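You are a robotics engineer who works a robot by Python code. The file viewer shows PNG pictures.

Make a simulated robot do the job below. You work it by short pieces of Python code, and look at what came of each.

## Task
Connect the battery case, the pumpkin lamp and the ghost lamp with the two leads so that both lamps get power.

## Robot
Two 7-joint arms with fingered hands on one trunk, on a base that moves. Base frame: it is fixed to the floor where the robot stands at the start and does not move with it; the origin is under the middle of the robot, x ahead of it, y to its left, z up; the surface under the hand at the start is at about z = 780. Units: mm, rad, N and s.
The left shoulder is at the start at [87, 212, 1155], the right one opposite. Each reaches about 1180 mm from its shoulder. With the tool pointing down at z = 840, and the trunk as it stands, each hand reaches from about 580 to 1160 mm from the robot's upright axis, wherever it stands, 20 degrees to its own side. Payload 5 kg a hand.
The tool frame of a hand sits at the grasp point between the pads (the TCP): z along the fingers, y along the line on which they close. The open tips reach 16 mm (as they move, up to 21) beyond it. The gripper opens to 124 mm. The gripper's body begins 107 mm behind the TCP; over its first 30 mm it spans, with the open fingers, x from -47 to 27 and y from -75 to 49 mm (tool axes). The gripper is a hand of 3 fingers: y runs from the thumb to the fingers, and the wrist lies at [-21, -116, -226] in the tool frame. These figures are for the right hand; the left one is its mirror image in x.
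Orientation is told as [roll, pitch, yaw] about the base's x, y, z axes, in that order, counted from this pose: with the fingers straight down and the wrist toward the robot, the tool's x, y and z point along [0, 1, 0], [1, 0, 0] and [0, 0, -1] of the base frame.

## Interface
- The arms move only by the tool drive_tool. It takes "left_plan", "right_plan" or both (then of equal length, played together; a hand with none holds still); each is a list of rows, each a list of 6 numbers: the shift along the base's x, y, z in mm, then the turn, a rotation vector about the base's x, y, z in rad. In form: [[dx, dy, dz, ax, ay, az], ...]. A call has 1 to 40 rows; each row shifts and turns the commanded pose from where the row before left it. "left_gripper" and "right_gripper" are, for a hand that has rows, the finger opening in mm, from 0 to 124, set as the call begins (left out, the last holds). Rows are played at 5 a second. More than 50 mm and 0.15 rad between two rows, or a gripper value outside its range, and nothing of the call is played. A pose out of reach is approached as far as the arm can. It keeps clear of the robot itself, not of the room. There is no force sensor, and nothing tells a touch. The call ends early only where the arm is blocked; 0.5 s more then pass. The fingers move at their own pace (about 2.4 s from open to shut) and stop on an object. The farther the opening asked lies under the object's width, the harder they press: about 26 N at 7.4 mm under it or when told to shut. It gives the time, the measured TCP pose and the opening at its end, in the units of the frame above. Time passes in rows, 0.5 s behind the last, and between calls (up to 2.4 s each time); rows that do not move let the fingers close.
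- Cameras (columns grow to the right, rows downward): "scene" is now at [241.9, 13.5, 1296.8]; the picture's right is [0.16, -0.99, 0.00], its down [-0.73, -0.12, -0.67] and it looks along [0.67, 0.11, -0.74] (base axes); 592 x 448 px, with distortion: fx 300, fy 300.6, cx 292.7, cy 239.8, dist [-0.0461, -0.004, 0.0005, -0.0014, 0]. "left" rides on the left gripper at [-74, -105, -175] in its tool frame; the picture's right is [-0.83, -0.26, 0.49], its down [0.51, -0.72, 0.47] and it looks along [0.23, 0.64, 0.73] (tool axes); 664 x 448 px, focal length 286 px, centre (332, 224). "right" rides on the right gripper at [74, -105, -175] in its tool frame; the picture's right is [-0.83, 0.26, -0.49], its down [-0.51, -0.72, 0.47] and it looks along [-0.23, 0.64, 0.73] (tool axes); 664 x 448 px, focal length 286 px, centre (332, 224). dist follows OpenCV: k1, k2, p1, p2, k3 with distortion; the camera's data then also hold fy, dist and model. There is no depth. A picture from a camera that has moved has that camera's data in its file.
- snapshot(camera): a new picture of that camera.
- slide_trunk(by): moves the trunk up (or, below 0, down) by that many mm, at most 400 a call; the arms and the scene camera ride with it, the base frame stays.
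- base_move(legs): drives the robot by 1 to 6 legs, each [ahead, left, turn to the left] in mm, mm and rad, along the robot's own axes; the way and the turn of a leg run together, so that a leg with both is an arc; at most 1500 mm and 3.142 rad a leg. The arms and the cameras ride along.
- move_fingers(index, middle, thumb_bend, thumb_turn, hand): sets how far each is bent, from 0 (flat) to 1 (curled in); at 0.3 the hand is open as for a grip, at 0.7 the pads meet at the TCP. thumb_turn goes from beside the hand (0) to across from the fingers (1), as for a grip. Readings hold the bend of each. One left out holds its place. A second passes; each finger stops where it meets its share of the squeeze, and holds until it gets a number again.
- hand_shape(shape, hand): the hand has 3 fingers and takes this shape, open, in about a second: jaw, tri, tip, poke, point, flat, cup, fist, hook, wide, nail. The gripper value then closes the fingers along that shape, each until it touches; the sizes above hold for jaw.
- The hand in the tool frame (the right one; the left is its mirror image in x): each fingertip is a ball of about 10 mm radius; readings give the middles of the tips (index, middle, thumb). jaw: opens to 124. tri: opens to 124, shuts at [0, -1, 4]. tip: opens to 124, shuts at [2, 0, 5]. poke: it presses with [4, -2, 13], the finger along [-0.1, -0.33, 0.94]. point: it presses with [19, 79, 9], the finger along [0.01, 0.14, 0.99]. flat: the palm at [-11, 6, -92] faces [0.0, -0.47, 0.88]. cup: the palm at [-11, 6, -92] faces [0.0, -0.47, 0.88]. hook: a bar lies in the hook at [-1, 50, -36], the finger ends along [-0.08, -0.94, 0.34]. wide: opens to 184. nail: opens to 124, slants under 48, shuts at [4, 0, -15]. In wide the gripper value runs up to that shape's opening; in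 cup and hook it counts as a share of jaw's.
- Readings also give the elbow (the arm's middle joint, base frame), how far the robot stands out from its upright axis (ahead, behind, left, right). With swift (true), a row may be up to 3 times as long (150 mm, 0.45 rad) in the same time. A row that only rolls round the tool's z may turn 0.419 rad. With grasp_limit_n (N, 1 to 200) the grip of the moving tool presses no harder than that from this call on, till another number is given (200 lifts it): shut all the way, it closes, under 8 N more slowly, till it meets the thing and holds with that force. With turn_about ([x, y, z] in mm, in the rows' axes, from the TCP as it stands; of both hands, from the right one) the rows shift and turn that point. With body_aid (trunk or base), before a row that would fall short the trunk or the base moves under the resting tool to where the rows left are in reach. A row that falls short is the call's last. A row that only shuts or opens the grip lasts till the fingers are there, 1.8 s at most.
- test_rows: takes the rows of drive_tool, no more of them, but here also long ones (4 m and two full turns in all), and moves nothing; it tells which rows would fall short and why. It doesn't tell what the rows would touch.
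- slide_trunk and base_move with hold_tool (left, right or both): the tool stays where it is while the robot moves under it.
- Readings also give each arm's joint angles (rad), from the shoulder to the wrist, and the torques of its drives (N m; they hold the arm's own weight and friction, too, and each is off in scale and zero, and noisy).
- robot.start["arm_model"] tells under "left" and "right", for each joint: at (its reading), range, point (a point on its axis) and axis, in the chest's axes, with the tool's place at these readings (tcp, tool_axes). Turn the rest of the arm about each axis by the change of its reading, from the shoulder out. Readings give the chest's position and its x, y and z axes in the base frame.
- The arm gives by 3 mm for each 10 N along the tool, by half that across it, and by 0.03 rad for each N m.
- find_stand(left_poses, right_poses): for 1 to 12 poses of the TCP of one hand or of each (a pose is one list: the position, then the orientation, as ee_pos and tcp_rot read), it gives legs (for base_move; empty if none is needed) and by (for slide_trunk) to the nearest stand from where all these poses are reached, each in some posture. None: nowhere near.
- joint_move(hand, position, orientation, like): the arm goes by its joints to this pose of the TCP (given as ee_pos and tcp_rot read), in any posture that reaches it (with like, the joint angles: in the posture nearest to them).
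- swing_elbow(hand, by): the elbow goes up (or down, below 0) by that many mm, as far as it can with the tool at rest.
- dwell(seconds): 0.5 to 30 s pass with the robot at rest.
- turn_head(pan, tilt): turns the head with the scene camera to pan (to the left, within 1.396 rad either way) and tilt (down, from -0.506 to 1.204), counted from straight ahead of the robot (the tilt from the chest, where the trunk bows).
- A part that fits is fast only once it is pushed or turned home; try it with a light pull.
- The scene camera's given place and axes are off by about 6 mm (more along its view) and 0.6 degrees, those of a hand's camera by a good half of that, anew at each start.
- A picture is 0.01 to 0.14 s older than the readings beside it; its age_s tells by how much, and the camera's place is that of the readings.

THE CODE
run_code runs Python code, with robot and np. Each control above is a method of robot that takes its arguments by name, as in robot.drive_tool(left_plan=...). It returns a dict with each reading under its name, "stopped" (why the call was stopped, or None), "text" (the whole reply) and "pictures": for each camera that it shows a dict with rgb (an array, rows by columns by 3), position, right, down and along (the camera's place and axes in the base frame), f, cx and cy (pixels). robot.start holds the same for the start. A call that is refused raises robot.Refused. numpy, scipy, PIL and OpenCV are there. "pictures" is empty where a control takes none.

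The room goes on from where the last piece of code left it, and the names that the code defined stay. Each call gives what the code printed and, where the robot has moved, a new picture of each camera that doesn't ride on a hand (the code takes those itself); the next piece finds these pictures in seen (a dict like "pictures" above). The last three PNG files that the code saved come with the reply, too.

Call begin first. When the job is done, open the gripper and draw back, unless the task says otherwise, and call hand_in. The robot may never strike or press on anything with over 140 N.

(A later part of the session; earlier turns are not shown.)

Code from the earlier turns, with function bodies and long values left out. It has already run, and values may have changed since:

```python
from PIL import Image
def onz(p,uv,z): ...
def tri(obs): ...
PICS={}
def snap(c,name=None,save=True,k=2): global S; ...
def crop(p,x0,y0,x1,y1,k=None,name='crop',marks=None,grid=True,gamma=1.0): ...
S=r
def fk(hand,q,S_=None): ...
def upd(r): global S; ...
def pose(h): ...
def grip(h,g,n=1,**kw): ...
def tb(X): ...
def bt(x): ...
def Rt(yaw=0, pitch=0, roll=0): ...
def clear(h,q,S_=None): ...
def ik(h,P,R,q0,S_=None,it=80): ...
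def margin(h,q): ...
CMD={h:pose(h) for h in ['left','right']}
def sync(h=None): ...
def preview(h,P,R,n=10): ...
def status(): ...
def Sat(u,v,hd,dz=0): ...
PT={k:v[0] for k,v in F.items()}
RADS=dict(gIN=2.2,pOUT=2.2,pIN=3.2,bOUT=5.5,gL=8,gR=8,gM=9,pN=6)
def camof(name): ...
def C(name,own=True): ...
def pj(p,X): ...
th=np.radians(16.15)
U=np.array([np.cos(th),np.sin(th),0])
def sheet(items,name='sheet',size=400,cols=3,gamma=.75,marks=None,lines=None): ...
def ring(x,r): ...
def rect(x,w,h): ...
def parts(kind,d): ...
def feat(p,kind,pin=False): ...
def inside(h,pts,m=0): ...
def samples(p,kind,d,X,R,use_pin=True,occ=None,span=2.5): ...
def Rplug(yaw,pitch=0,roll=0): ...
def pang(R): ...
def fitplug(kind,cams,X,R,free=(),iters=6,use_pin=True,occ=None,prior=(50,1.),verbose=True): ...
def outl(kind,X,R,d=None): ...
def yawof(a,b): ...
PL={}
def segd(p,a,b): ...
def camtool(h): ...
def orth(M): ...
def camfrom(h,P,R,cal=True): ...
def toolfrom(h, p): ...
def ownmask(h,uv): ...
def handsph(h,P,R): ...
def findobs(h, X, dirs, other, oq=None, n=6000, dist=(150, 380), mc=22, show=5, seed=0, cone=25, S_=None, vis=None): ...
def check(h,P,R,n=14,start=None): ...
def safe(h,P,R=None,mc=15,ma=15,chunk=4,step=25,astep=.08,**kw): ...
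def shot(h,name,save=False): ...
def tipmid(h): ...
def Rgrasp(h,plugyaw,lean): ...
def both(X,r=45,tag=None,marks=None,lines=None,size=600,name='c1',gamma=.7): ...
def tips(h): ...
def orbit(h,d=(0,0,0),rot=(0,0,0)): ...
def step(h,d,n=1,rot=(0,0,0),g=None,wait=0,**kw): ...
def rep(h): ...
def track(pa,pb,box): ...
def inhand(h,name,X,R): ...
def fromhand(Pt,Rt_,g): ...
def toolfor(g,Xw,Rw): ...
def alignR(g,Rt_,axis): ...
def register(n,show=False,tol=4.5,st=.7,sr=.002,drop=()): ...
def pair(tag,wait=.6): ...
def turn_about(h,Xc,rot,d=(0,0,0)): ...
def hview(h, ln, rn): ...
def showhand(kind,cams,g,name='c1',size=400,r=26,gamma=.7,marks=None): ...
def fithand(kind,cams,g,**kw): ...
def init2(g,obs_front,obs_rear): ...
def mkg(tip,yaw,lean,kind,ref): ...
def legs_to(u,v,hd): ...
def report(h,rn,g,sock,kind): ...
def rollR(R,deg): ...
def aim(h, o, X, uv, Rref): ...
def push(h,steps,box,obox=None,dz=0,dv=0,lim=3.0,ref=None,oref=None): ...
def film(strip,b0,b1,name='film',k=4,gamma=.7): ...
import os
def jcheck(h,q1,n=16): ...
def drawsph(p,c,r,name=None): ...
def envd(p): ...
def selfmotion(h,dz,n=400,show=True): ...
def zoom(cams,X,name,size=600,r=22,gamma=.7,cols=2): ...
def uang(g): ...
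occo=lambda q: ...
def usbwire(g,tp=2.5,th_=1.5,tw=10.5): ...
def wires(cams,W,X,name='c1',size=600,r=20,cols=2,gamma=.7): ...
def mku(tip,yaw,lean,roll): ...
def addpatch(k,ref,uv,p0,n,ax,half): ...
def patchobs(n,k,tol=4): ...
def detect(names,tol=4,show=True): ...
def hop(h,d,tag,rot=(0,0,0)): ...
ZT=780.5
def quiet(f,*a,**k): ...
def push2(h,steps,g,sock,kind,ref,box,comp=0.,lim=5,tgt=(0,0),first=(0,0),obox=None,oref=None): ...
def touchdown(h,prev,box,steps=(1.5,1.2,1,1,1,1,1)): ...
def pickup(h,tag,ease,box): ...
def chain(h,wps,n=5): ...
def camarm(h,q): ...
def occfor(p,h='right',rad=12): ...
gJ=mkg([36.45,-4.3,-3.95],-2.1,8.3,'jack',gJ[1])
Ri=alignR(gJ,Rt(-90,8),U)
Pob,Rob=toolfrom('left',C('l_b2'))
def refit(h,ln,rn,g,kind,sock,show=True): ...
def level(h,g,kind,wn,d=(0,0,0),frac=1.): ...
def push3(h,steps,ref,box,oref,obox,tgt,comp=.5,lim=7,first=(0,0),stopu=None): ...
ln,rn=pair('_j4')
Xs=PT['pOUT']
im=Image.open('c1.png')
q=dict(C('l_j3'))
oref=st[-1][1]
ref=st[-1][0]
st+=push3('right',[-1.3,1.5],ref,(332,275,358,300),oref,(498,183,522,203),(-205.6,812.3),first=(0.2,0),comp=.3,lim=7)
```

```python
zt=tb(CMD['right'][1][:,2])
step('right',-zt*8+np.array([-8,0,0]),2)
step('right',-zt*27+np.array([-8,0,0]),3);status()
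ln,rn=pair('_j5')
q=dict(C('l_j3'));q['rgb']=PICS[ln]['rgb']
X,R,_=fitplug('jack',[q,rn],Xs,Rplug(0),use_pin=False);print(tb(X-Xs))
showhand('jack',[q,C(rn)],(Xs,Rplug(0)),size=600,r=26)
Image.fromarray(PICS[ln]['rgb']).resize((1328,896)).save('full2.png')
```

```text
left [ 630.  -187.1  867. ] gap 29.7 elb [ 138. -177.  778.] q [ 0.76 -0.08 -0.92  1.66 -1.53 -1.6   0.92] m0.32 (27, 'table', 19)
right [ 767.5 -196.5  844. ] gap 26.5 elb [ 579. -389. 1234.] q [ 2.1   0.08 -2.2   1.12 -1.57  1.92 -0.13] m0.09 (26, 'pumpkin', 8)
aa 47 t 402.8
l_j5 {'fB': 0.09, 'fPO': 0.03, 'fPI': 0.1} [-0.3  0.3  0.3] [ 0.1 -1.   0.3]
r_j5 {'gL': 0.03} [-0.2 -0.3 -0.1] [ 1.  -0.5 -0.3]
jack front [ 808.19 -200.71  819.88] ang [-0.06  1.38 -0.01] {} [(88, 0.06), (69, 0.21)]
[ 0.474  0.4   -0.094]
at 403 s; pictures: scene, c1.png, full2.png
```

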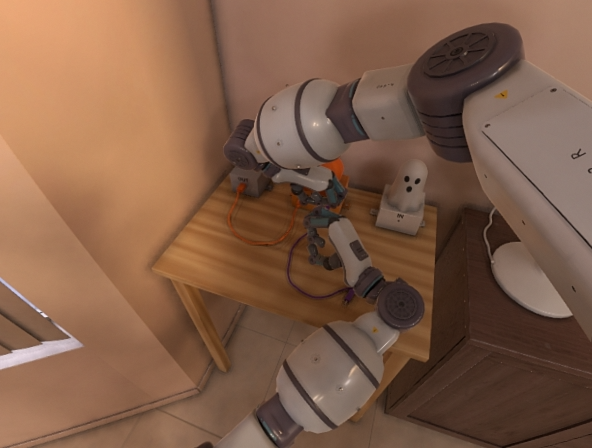

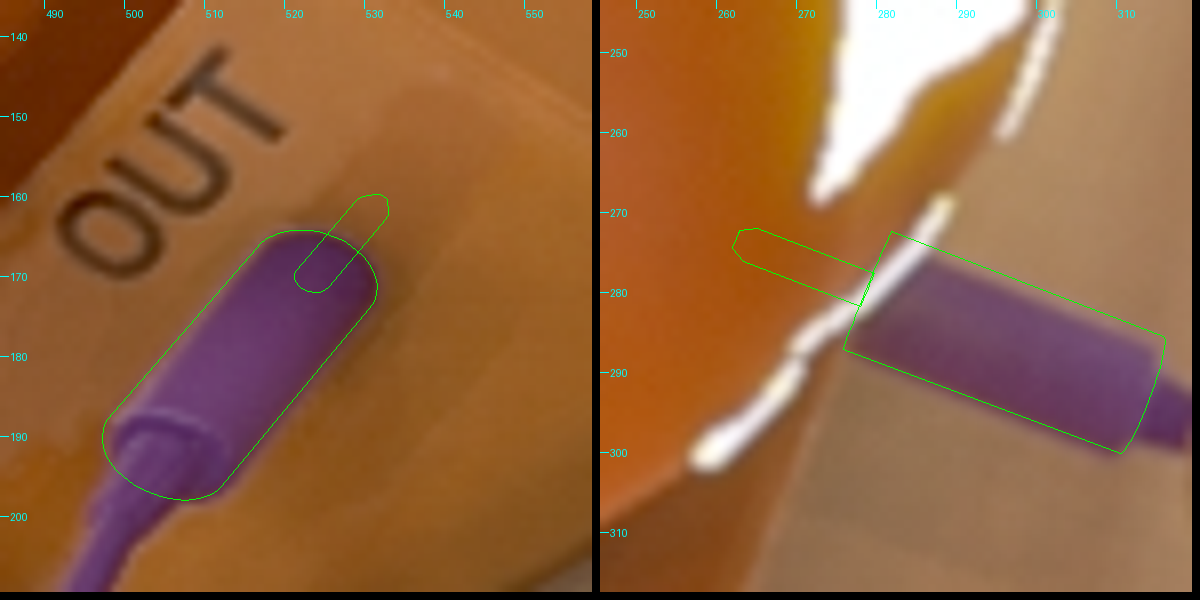

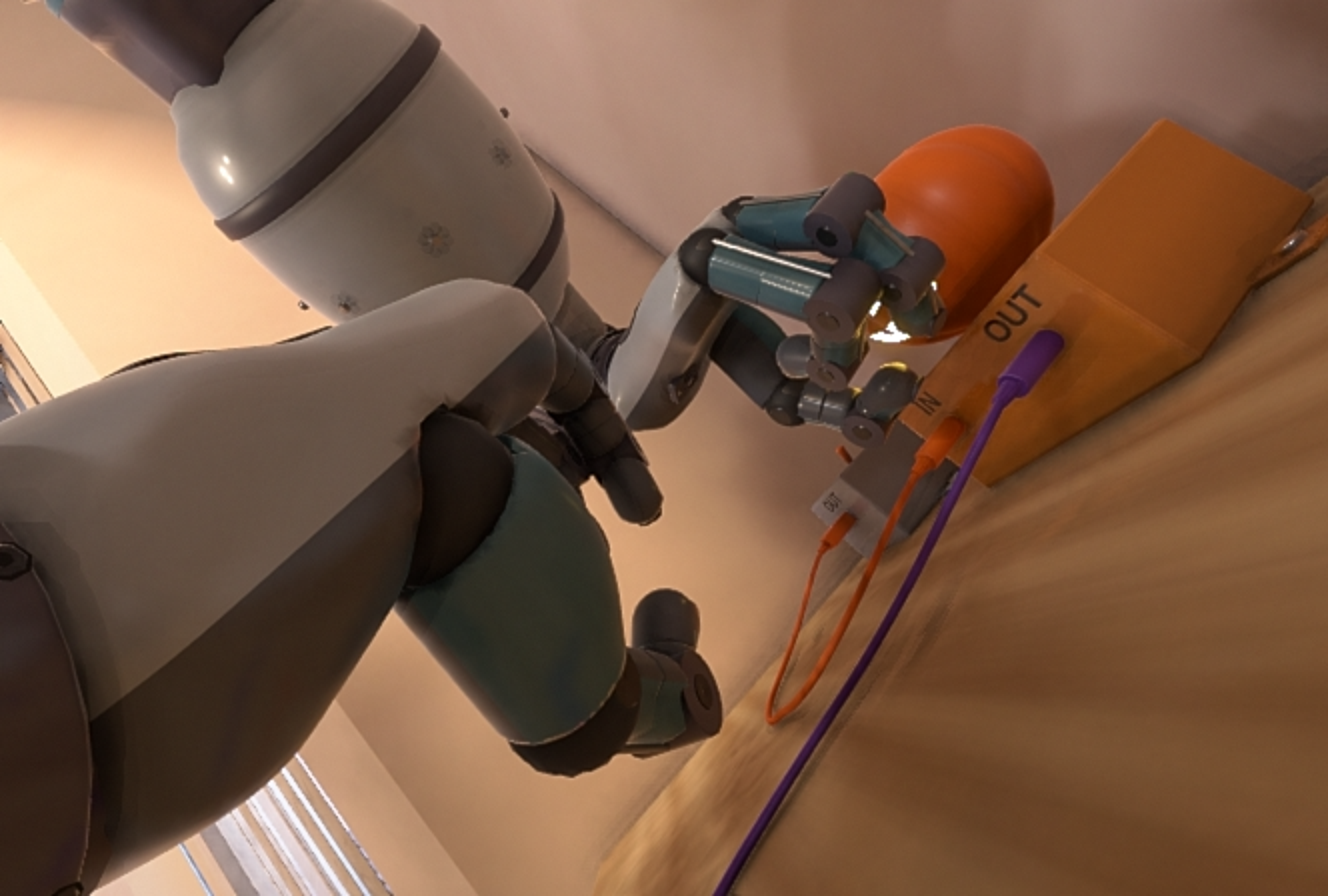

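```python
RADS.pop('pOUT')
sync()
safe('left',*orbit('left',(-25,15,35),(0,0,0)),chunk=2,mc=20,ma=10)
safe('left',bt([530,-70,900]),Rt(-10,35),chunk=2,mc=20,ma=10)
safe('right',bt([700,-240,880]),Rgrasp('right',0,5),chunk=3,mc=18)
safe('right',bt([620,-300,890]),Rgrasp('right',-55,0),chunk=2,mc=25);status();print(camarm('right',S['right_joint angles']))
ln,rn=pair('_k1')
Image.fromarray(PICS[rn]['rgb']).resize((1328,896)).save('full.png')
Image.fromarray(PICS[ln]['rgb']).resize((1328,896)).save('full2.png')
```

```text
left ok [ 602.9 -172.5  901.7] (58, 'table', 19) aa 53 m0.34 elb [ 138. -142.  783.]
left ok [527.9 -69.3 900.5] (117, 'table', 8) aa 95 m0.16 elb [-55. 208. 942.]
right ok [ 700.2 -241.8  880.4] (97, 'pumpkin', 8) aa 105 m0.24 elb [ 605. -524. 1290.]
right ok [ 620.9 -300.2  891.1] (117, 'fanm', 15) aa 162 m0.33 elb [ 607. -625. 1268.]
left [527.1 -69.3 901.5] gap 29.7 elb [-58. 210. 946.] q [ 0.78  0.92 -0.69  2.35  0.14 -0.76  0.69] m0.16 (116, 'table', 8)
right [ 620.9 -300.2  891.1] gap 26.5 elb [ 607. -625. 1268.] q [ 2.17  0.58 -1.97  1.65 -1.04  1.68  0.76] m0.33 (117, 'fanm', 15)
aa 162 t 420.4
96
l_k1 {'gIN': 0.03, 'gL': 0.05, 'fPO': 0.08, 'fPI': 0.07, 'fG': 0.08} [ 0.2  0.1 -0. ] [-0.6  0.5 -1.2]
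r_k1 no marks
at 421 s; pictures: scene, full.png, full2.png
```

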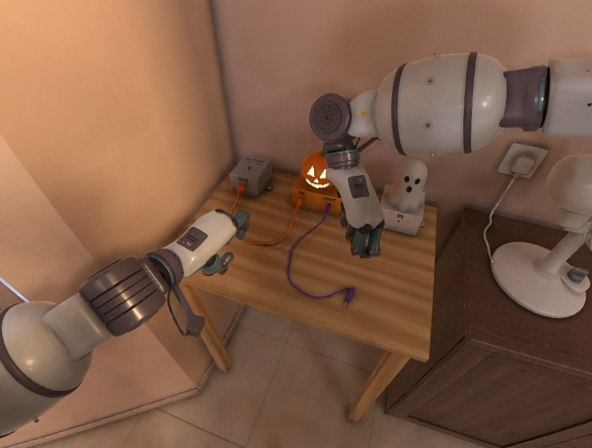

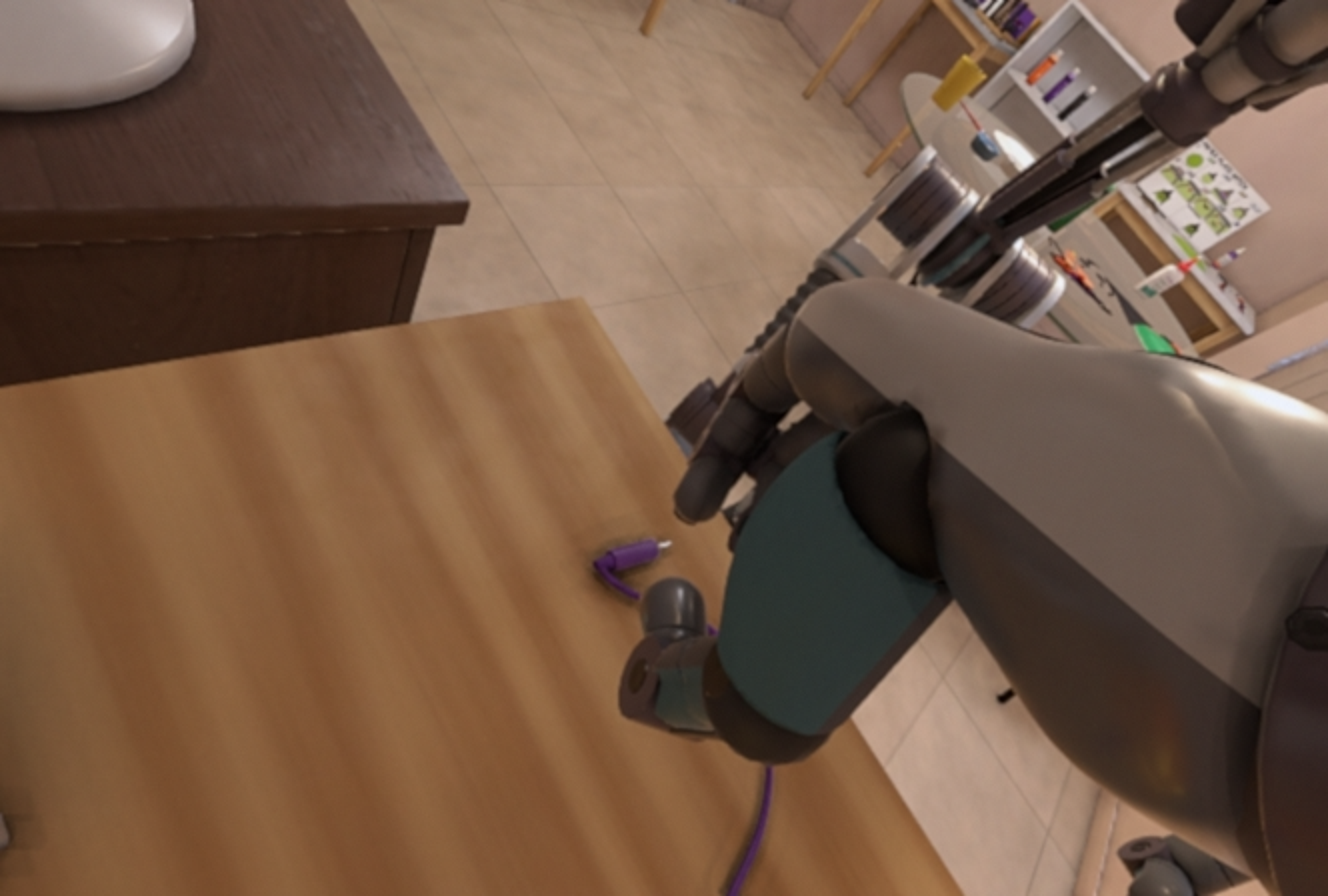

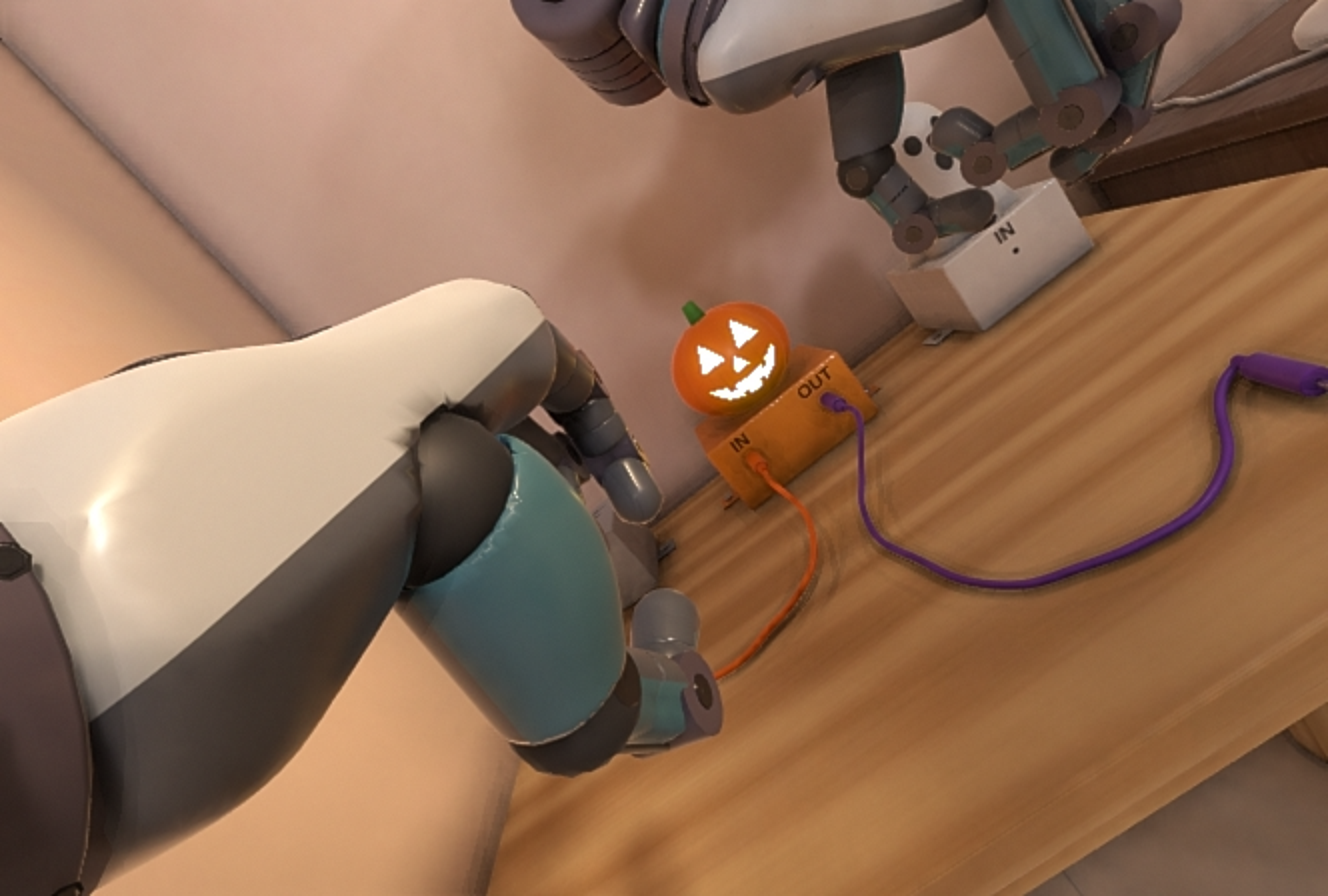

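```python
jc=onz(C('r_k1'),(316,277),786.5);print(tb(jc))
safe('right',bt([590,-310,880]),Rgrasp('right',-115,0),chunk=2,mc=25);print(camarm('right',S['right_joint angles']))
pair('_k2')
safe('right',bt([575,-320,850]),Rgrasp('right',-170,8),chunk=2,mc=25);print(camarm('right',S['right_joint angles']))
ln,rn=pair('_k3');status()
sheet([(n,jc,55) for n in ['r_k1','r_k2','r_k3','l_k3']],'c1',size=600,cols=2)
```

```text
[ 563.126 -316.864  786.5  ]
right ok [ 588.7 -309.7  881.5] (59, 'fanm', 17) aa 157 m0.57 elb [ 580. -736. 1261.]
83
l_k2 {'gIN': 0.09, 'gL': 0.03, 'gR': 0.11, 'gM': 0.08, 'tRY': 0.66, 'fPO': 0.15, 'fPI': 0.2, 'fG': 0.14} [ 0.3 -0.  -1. ] [-1.6 -0.3 -1.2]
r_k2 no marks
right ok [ 573.7 -320.8  851.2] (43, 'fanm', 18) aa 156 m0.33 elb [ 548. -804. 1279.]
108
l_k3 {'gL': 0.01, 'tRY': 0.6, 'fPO': 0.17, 'fPI': 0.22} [ 0.3 -0.  -1. ] [-1.8 -0.2 -1.1]
r_k3 no marks
left [527.1 -69.7 901.7] gap 29.7 elb [-56. 211. 939.] q [ 0.79  0.92 -0.69  2.36  0.15 -0.77  0.69] m0.15 (116, 'table', 8)
right [ 573.8 -320.9  851.5] gap 26.5 elb [ 548. -804. 1279.] q [ 2.3   0.97 -2.23  2.01 -1.06  0.58  2.44] m0.33 (44, 'fanm', 18)
aa 156 t 434.6
at 435 s; pictures: scene, c1.png
```

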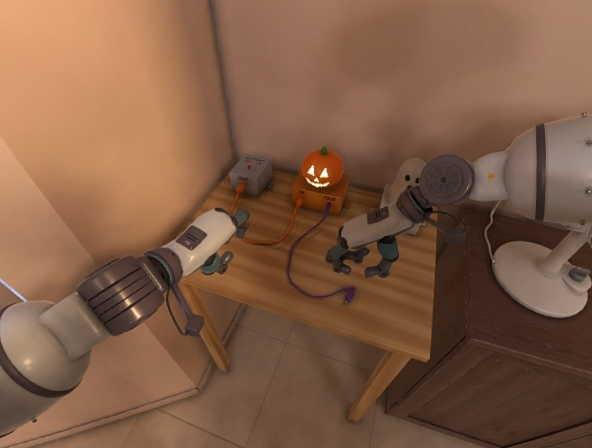

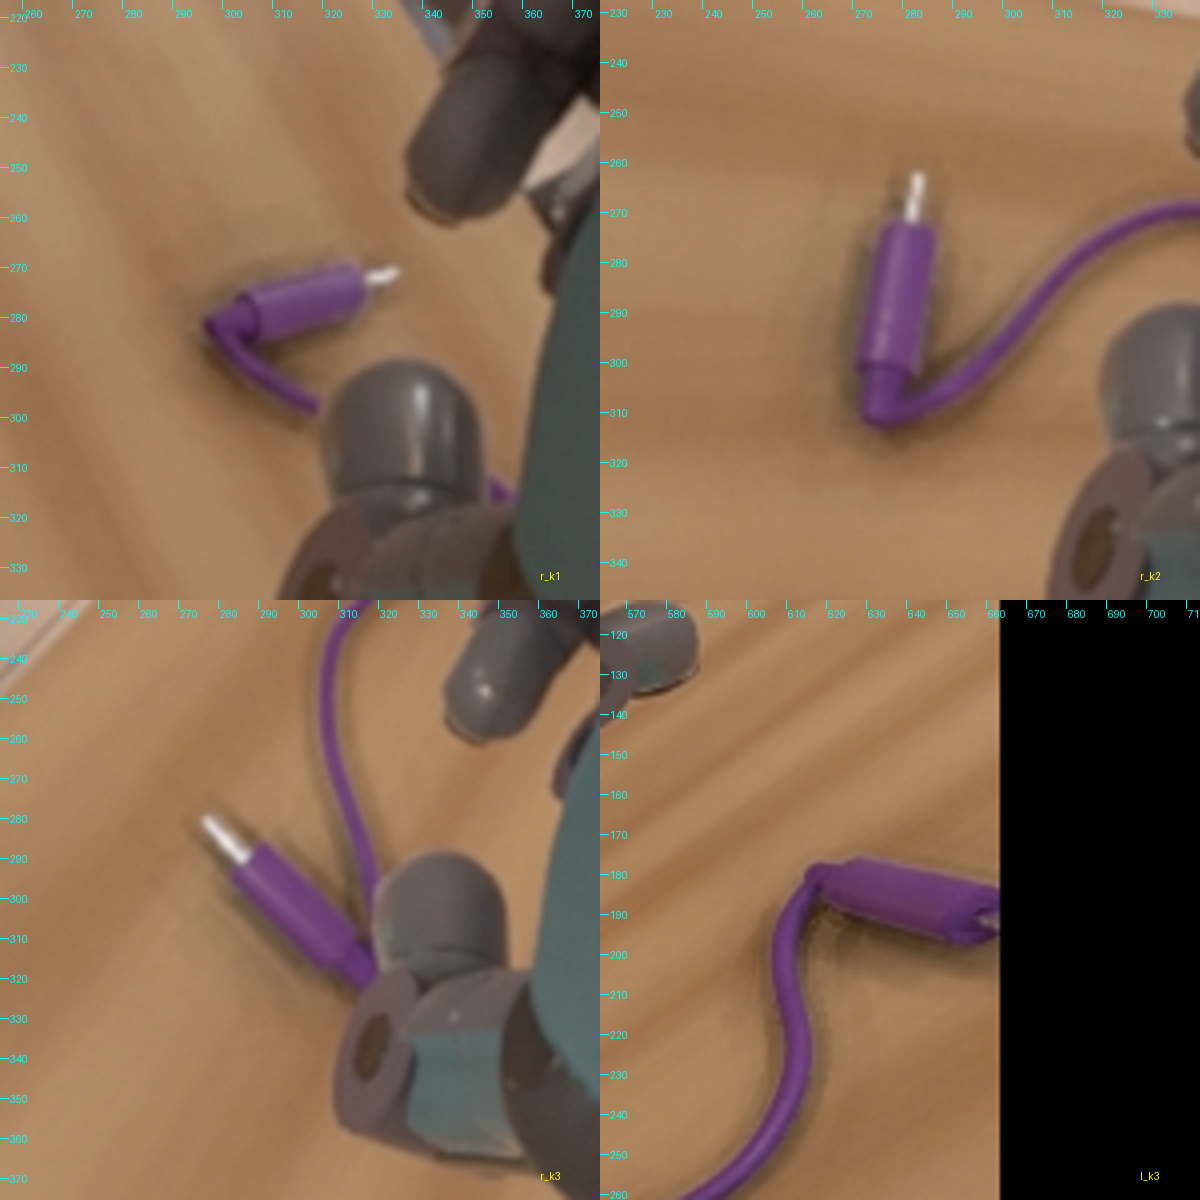

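```python
Xf,e=tri([(C('r_k2'),(281.5,272)),(C('r_k3'),(286,290)),(C('r_k1'),(327,273))]);Xr,e2=tri([(C('r_k2'),(277,301)),(C('r_k3'),(311,313)),(C('r_k1'),(305,280.5))]);print(tb(Xf),tb(Xr),e,e2)
nb=['r_k1','r_k2','r_k3','l_k1']
X,R,_=fitplug('jack',nb,Xf,Rplug(yawof(Xf,Xr)));PL['jA']=(X,R)
for uv in [(277,310),(285,309),(293,303),(300,295),(308,284),(317,275),(330,270)]:
    c=onz(C('r_k2'),uv,783.5);print(((c-X)@R).round(1))
sheet([(n,X-10*R[:,0],30) for n in nb],'c1',lines=outl('jack',X,R))
grip('right',19,4,grasp_limit_n=5);print(S['right_fingertips'],S['right_finger_gap'])
G=X-18.5*R[:,0];Rg=Rgrasp('right',pang(R)[0],12)
Pg=np.array([G[0],G[1],ZT+11])-Rg@tipmid('right');print(tb(Pg))
preview('right',Pg+[0,0,20],Rg,5)
```

```text
[ 545.925 -314.688  785.234] [ 576.618 -319.892  784.55 ] [array([-0.2,  0.3]), array([ 0. , -0.6]), array([-0.1, -0.1])] [array([-0.1,  0.6]), array([-0.2, -0.4]), array([ 0.1, -0.2])]
jack front [ 547.99 -315.05  785.75] ang [168.24  -1.33  -0.01] {} [(71, 0.47), (90, 0.18), (107, 0.16), (76, 0.16)]
[-36.7  -3.1  -3.1]
[-33.9 -11.   -3. ]
[-26.1 -18.5  -2.9]
[-16.  -25.   -2.6]
[ -1.6 -32.5  -2.3]
[ 11.8 -42.2  -2. ]
[ 22.7 -58.2  -1.7]
[[5.2, 19.4, -14.9], [-12.8, -3.9, -56.5], [3.1, -20.0, -16.2]] 20.1
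[ 566.967 -318.691  775.427]
 0.2 True [ 2.3   0.97 -2.27  2.03 -1.11  0.52  2.53] m0.29 (43, 'fanm', 18) aa 160
 0.4 True [ 2.31  0.96 -2.32  2.04 -1.15  0.45  2.62] m0.25 (43, 'fanm', 18) aa 163
 0.6 True [ 2.33  0.95 -2.37  2.04 -1.2   0.38  2.74] m0.20 (45, 'fanm', 18) aa 167
 0.8 True [ 2.35  0.92 -2.44  2.05 -1.27  0.3   2.87] m0.13 (46, 'table', 8) aa 171
 1.0 False [ 2.4   0.87 -2.55  2.06 -1.3   0.19  2.98] m0.02 (35, 'table', 8) aa 177
at 436 s; pictures: scene, c1.png
```

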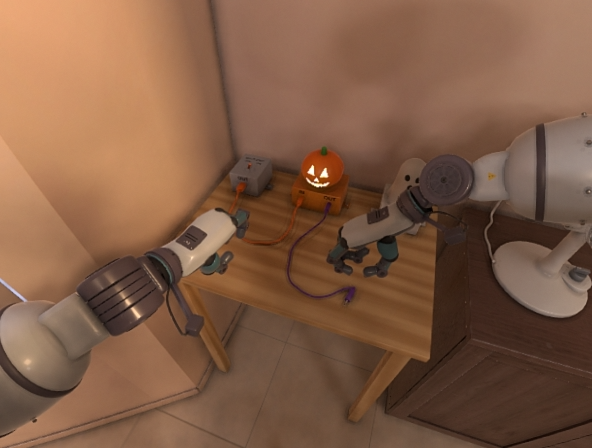

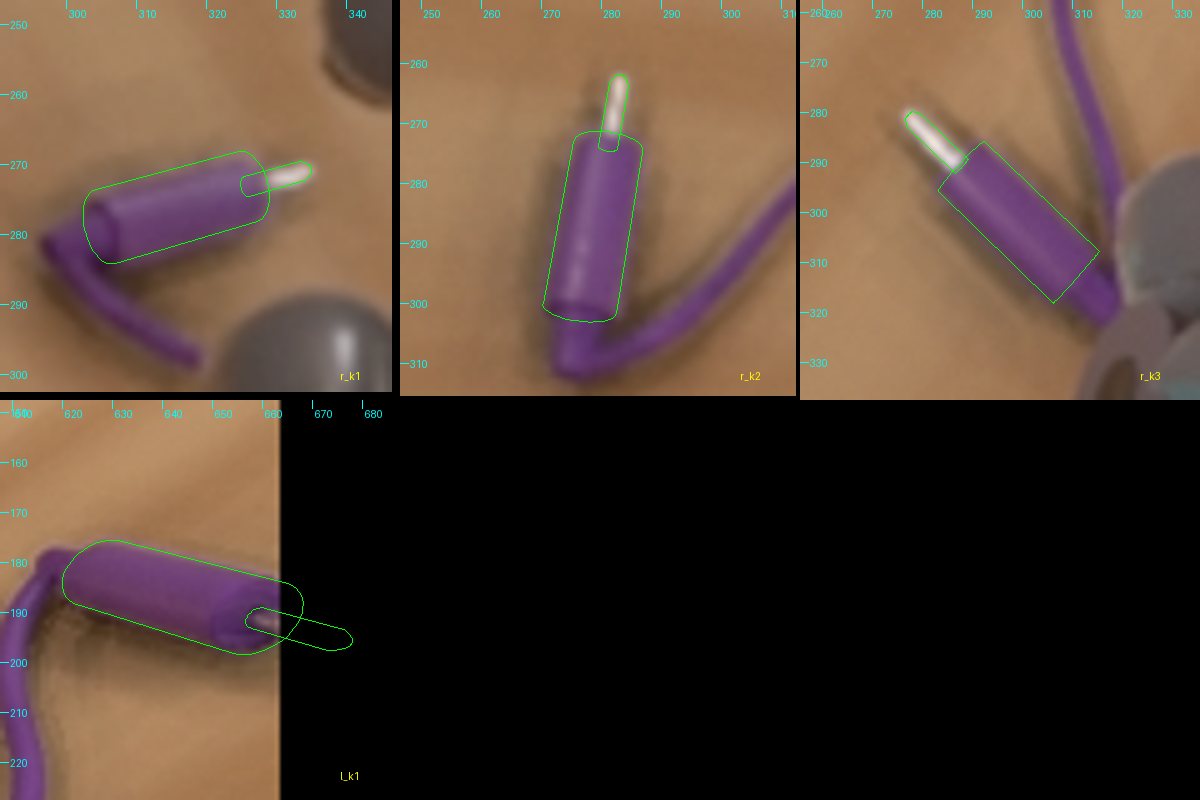

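```python
def simbase(st,n=4):
    bx,by,bh=S['robot x, y, heading'];s0_=np.r_[tb([bx,by,0])[:2],np.degrees(bh-th)];qs={h:np.array(S[h+'_joint angles']) for h in ['left','right']}
    for t in np.linspace(0,1,n+1)[1:]:
        S_=Sat(*(s0_+(np.array(st)-s0_)*t));out=[]
        for h in qs:
            qs[h],ok=ik(h,*pose(h),qs[h],S_);out.append((ok,round(margin(h,qs[h]),2),clear(h,qs[h],S_)))
        print('  ',out)
    return qs,S_
Rg_i=rollR(Ri,-16);Pg_i=PT['gIN']-Rg_i@gJ[0]
for st_ in [(-40,-400,5),(-50,-430,3)]:
    print(st_);qs,S_=simbase(st_)
    q,ok=ik('right',Pg,Rg,qs['right'],S_);print(' pick',q.round(2),ok,clear('right',q,S_),tb(fk('right',q,S_)[2][3]).round())
    q,ok=ik('right',Pg_i,Rg_i,[2.06,0.08,-2.2,1.1,-1.6,1.9,-0.13],S_);print(' ins',q.round(2),ok,clear('right',q,S_))
    for oo in [(610,-560,850),(590,-550,850)]:
        Pa,Ra=aim('left',bt(oo),PT['gIN'],(520,165),Rob)
        q2,ok=ik('left',Pa,Ra,[0.76,-0.08,-0.92,1.66,-1.53,-1.6,0.92],S_);print(' obs',q2.round(2),ok,clear('left',q2,S_),tb(Pa).round())
```

```text
(-40, -400, 5)
   [(True, np.float64(0.13), (116, 'table', 8)), (True, np.float64(0.38), (47, 'fanm', 18))]
   [(True, np.float64(0.11), (116, 'table', 8)), (True, np.float64(0.43), (51, 'fanm', 18))]
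   [(True, np.float64(0.1), (116, 'table', 8)), (True, np.float64(0.47), (56, 'fanm', 18))]
   [(True, np.float64(0.08), (116, 'table', 8)), (True, np.float64(0.51), (61, 'fanm', 18))]
 pick [ 2.17  0.53 -2.26  1.81 -1.04  0.33  2.7 ] True (15, 'table', 8) [ 496. -783. 1256.]
 ins [ 2.08  0.02 -2.23  1.12 -1.72  1.81 -0.33] True (8, 'ghost', 8)
 obs [ 0.82 -0.16 -0.8   1.55 -1.57 -1.74  0.89] True (21, 'dresser', 3) [ 652. -348.  869.]
 obs [ 0.79 -0.11 -0.82  1.63 -1.53 -1.69  0.89] True (24, 'dresser', 3) [ 647. -341.  869.]
(-50, -430, 3)
   [(True, np.float64(0.14), (116, 'table', 8)), (True, np.float64(0.39), (47, 'fanm', 18))]
   [(True, np.float64(0.13), (116, 'table', 8)), (True, np.float64(0.45), (51, 'fanm', 18))]
   [(True, np.float64(0.12), (116, 'table', 8)), (True, np.float64(0.5), (56, 'fanm', 18))]
   [(True, np.float64(0.12), (116, 'table', 8)), (True, np.float64(0.54), (62, 'fanm', 18))]
 pick [ 2.15  0.43 -2.23  1.73 -1.01  0.35  2.7 ] True (15, 'table', 8) [ 490. -786. 1249.]
 ins [ 2.05 -0.1  -2.22  0.97 -1.72  1.82 -0.4 ] True (8, 'ghost', 8)
 obs [ 0.82 -0.09 -0.75  1.6  -1.53 -1.72  0.88] True (21, 'dresser', 3) [ 652. -348.  869.]
 obs [ 0.79 -0.05 -0.77  1.68 -1.5  -1.67  0.88] True (24, 'dresser', 3) [ 647. -341.  869.]
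at 436 s; pictures: none, as the robot has not moved
```

```python
import inspect
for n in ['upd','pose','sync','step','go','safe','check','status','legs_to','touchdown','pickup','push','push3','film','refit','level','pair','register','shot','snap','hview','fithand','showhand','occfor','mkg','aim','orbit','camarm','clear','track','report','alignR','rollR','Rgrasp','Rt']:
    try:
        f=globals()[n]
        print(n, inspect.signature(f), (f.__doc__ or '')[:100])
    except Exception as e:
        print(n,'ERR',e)
print(legs_to(-50,-430,3))
status()
```

```text
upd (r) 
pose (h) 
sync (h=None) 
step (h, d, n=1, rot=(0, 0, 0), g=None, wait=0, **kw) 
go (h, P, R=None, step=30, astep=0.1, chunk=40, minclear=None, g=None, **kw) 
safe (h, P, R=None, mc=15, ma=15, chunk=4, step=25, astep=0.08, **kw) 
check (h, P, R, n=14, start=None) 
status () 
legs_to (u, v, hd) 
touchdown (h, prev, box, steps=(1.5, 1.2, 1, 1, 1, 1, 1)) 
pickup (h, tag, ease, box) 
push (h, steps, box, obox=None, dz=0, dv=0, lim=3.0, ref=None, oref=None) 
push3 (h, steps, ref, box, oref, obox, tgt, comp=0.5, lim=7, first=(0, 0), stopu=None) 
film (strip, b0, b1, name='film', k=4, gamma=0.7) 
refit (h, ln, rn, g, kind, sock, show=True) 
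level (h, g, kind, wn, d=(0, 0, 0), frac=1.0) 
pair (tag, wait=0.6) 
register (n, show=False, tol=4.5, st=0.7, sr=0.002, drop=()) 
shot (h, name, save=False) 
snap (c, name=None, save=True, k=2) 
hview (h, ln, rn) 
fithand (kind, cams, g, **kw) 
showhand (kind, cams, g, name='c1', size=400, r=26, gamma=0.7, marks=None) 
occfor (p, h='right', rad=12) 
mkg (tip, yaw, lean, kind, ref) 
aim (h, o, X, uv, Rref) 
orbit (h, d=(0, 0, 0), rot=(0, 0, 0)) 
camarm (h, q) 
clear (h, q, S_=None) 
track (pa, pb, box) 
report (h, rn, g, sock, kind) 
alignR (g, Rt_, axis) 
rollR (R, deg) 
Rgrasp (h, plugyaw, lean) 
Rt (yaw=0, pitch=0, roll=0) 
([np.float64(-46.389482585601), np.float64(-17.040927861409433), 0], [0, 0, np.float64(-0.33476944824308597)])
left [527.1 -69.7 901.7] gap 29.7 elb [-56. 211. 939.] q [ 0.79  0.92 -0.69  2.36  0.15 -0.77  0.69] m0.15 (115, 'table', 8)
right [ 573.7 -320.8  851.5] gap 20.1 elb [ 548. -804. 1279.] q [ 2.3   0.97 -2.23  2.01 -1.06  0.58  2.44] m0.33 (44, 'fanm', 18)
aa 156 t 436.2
at 436 s; pictures: none, as the robot has not moved
```

```python
L=legs_to(-50,-430,3)
r=upd(robot.base_move(legs=[list(map(float,L[1]))],hold_tool='both'))
print(r['stopped']); print(r['text'][:1500])
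status()
print(legs_to(-50,-430,3))
```

```text
None
clock: 439.9
left_ee_pos: [527.0, 79.2, 901.0]
left_tcp_rot: [0.128, -0.597, 0.063]
left_finger_gap: 29.7
left_shape: nail
left_bend: [0.71, 0.93, 0.5, 1.0]
left_fingertips: [[-4.8, 25.9, -13.1], [13.2, -4.5, -56.7], [-3.0, -26.0, -16.1]]
left_joint angles: [0.003, 1.236, -0.033, 2.482, -0.19, -0.721, 1.19]
left_joint torques: [10.7, 26.85, 13.37, 13.62, -0.83, 0.7, 0.74]
left_elbow: [-89.2, 251.8, 1074.7]
right_ee_pos: [642.6, -149.8, 851.5]
right_tcp_rot: [0.141, 0.001, 2.021]
right_finger_gap: 19.2
right_shape: nail
right_bend: [0.72, 0.93, 0.5, 1.0]
right_fingertips: [[5.2, 19.4, -14.9], [-12.3, -3.8, -56.9], [2.6, -20.0, -15.2]]
right_joint angles: [2.164, 0.541, -2.058, 1.813, -0.969, 0.667, 2.351]
right_joint torques: [41.59, -2.32, 18.23, 4.25, 0.6, -0.87, -0.14]
right_elbow: [709.6, -630.7, 1259.7]
trunk travel left (down, up): [-426.0, 137.0]
robot x, y, heading: [94.4, -383.5, 0.334]
stands out: [737.0, 261.0, 757.0, 521.0]
chest position: [148.9, -367.2, 1240.7]
chest axes: [[0.836, 0.2895, -0.4662], [-0.3272, 0.945, 0.0], [0.4406, 0.1525, 0.8847]]
head pan, tilt: [-0.051, 0.848]
left [528.2 -70.5 901. ] gap 29.7 elb [ -16.  267. 1075.] q [ 0.    1.24 -0.03  2.48 -0.19 -0.72  1.19] m0.03 (114, 'table', 8)
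right [ 575.6 -322.6  851.5] gap 19.2 elb [ 506. -803. 1260.] q [ 2.16  0.54 -2.06  1.81 -0.97  0.67  2.35] m0.51 (55, 'fanm', 18)
aa 157 t 439.9
([np.float64(-35.800130059799315), np.float64(-33.55669361308585), 0], [0, 0, np.float64(0.00023055175691405472)])
at 440 s; pictures: scene
```

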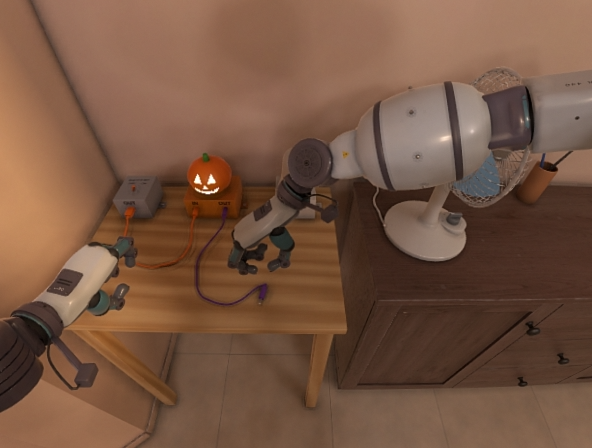

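```python
L=legs_to(-50,-430,3)
r=upd(robot.base_move(legs=[list(map(float,L[0]))],hold_tool='both'))
print(r['stopped'])
sync(); status()
print(legs_to(-50,-430,3))
print(tb(Pg))
print(check('right',Pg+np.array([0,0,20.]),Rg))
```

```text
None
left [528.2 -69.3 901.9] gap 29.7 elb [ -37.  238. 1091.] q [ 0.04  1.27 -0.    2.39 -0.13 -0.63  1.2 ] m0.13 (116, 'table', 8)
right [ 576.2 -323.4  850.7] gap 19.2 elb [ 489. -800. 1248.] q [ 2.13  0.46 -2.01  1.68 -0.93  0.71  2.32] m0.55 (60, 'fanm', 18)
aa 157 t 441.7
([np.float64(1.6530722174999426), np.float64(3.620040607175079), 0], [0, 0, np.float64(0.0012305517569140556)])
[ 566.967 -318.691  775.427]
(True, (35, 'table', 8), 159, np.float64(0.28))
at 442 s; pictures: scene
```

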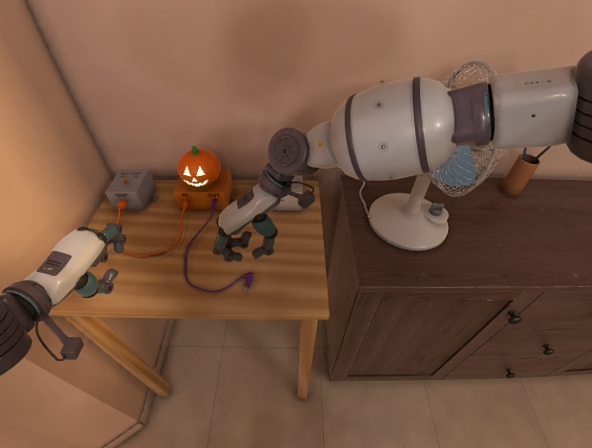

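```python
ok=safe('right',Pg+np.array([0,0,20.]),Rg,chunk=2,mc=20)
print(ok); status()
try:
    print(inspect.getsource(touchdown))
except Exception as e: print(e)
print(G, PL['jA'])
p=shot('right','jA_a')
print(type(p), list(PICS)[-5:])
```

```text
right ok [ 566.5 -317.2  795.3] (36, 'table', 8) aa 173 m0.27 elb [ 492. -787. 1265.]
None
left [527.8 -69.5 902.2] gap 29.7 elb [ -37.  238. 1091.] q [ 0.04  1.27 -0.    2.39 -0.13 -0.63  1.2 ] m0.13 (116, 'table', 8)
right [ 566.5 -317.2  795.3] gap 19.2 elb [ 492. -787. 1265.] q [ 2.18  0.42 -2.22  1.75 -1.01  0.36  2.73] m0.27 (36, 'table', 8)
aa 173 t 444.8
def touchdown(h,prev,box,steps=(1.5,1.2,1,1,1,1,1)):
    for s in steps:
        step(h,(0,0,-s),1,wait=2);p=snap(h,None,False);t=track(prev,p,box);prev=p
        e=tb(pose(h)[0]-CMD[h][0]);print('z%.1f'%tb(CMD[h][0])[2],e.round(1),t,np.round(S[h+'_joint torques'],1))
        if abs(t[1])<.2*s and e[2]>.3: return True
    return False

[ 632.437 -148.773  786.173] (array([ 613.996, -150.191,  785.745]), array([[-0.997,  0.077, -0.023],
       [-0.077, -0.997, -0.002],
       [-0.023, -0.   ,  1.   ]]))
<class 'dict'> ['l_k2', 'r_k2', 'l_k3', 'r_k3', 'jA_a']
at 445 s; pictures: scene
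```

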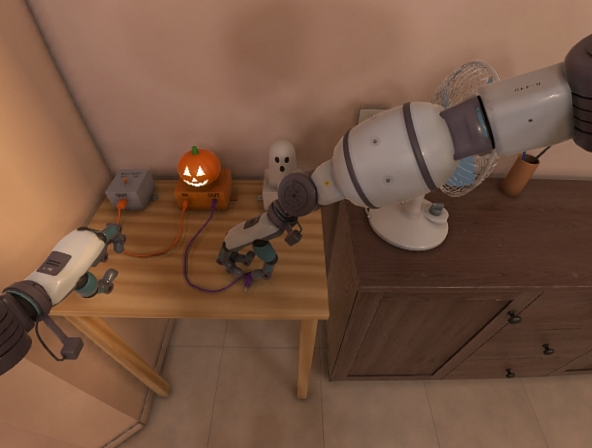

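```python
from PIL import Image
Image.fromarray(PICS['jA_a']['rgb']).resize((1328,896),Image.LANCZOS).save('jA_a.png')
```

```text
at 445 s; pictures: jA_a.png
```

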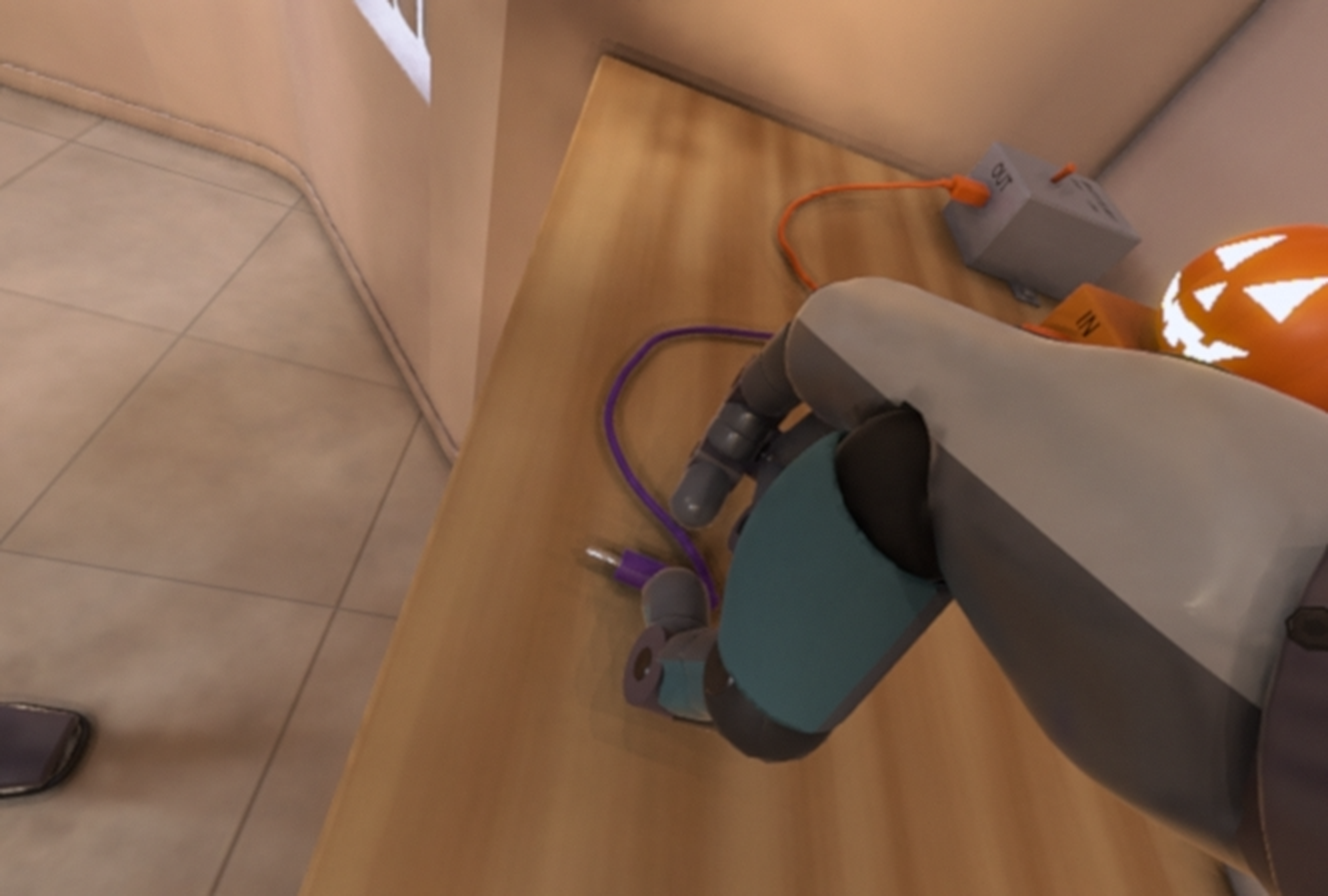

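```python
X,R=PL['jA']
sheet([('jA_a',X,30)],'c1',size=900,lines=outl('jack',X,R))
```

```text
at 445 s; pictures: c1.png
```

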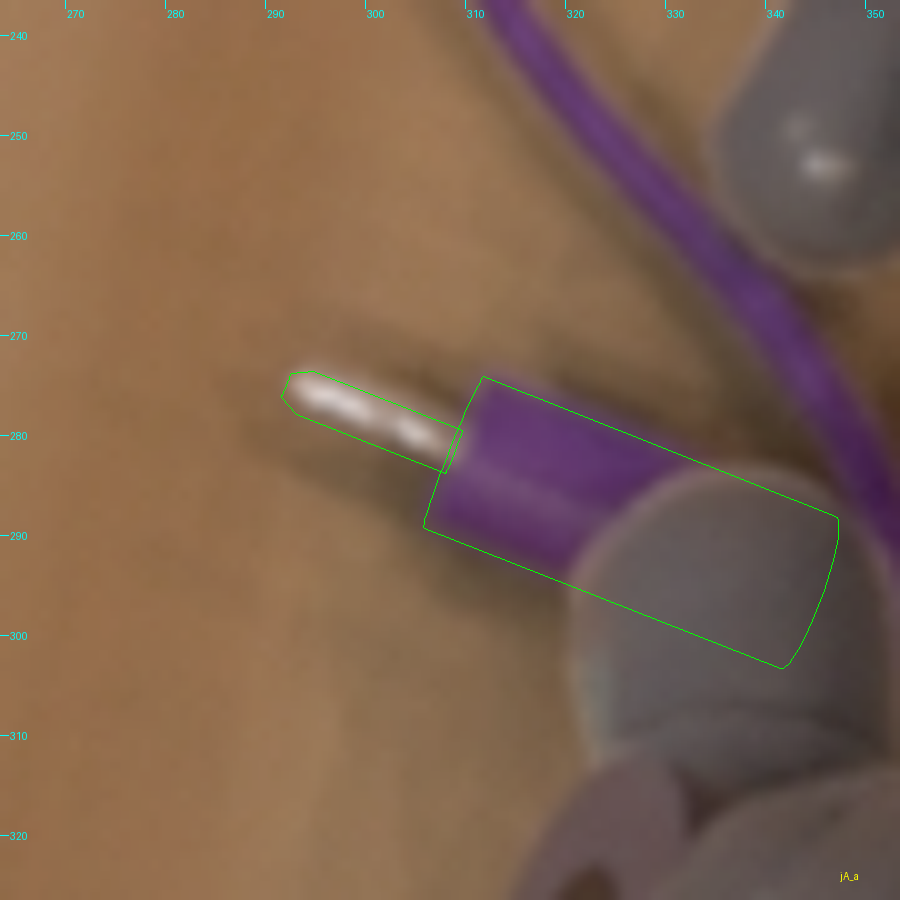

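```python
Pt,Rt_=toolfrom('right',C('jA_a'))
print(tb(Pt-CMD['right'][0]).round(2), tb(pose('right')[0]-CMD['right'][0]).round(2))
e=tb((Pt+pose('right')[0])/2-CMD['right'][0])
r=step('right',(-e[0]*.7,-e[1]*.7,-16),3,wait=2)
print(r['stopped']); rep('right')
prev=shot('right','jA_b')
Pt,Rt_=toolfrom('right',C('jA_b'))
print(tb(Pt).round(1), tb(Pg).round(1))
f=np.array(S['right_fingertips']); print([tb(Pt+Rt_@x).round(1) for x in f])
sheet([('jA_b',X,36)],'c1',size=900,lines=outl('jack',X,R))
```

```text
[-0.16  1.86  0.91] [-0.44  1.49 -0.13]
None
cmd [ 567.2 -319.9  779.4] err [0.2 1.  1.1] [-2.  3. -2.] gap 19.2 [  5.2  19.4 -14.9   2.6 -20.  -15.2] tq [42.9 -1.1 17.5  3.6  0.1 -1.  -0.1]
[ 566.6 -317.   780.2] [ 567.  -318.7  775.4]
[array([ 568.7, -297.6,  795.8]), array([ 589.4, -325.6,  833.2]), array([ 563.2, -336.7,  795.6])]
at 446 s; pictures: scene, c1.png
```

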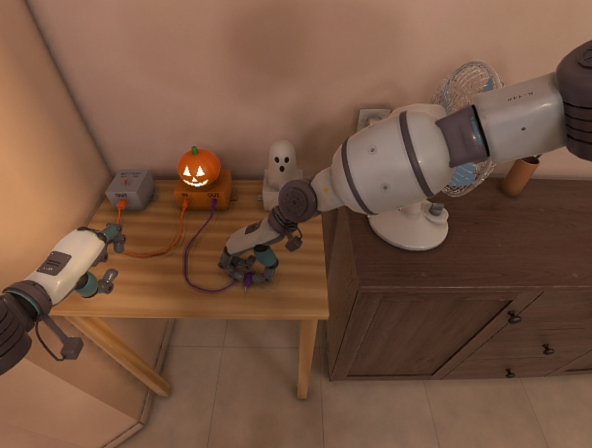

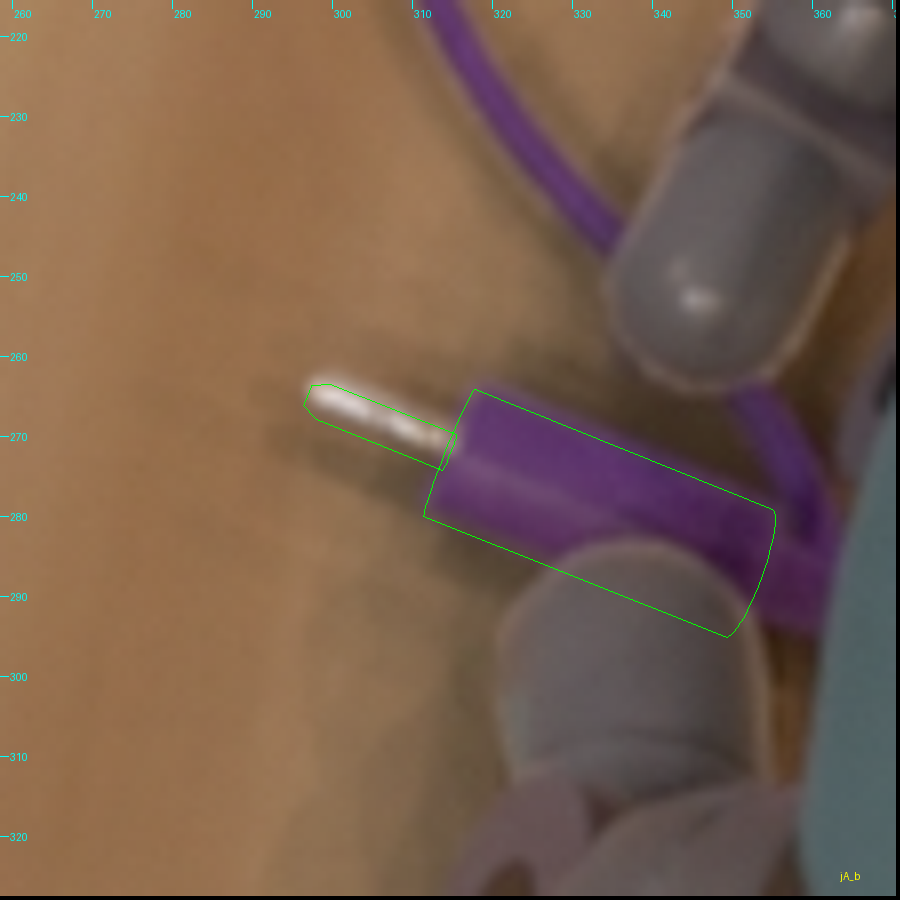

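```python
pa=C('jA_a')
for uv in [(314,240),(322,252),(331,262),(339,270),(345,279),(351,288)]:
    Q=onz(pa,uv,782.4); loc=(Q-G)@R
    print(uv,tb(Q).round(1),loc.round(1))
print('tips rel G',[((Pt+Rt_@x-G)@R).round(1) for x in f])
crop(PICS['jA_a'],280,200,400,320,k=7,name='c1',gamma=.7)
```

```text
(314, 240) [ 548.6 -274.3  782.4] [ 26.3 -40.   -3.2]
(322, 252) [ 556.6 -284.4  782.4] [ 16.4 -31.8  -3.4]
(331, 262) [ 565.1 -292.   782.4] [  6.5 -26.1  -3.6]
(339, 270) [ 572.4 -297.8  782.4] [ -1.8 -21.9  -3.8]
(345, 279) [ 577.9 -304.7  782.4] [ -8.6 -16.2  -4. ]
(351, 288) [ 583.3 -311.5  782.4] [-15.3 -10.7  -4.1]
tips rel G [array([  1.5, -21.3,   9.7]), array([-25.2,   1.9,  46.5]), array([-1. , 18.1,  9.4])]
at 446 s; pictures: c1.png
```

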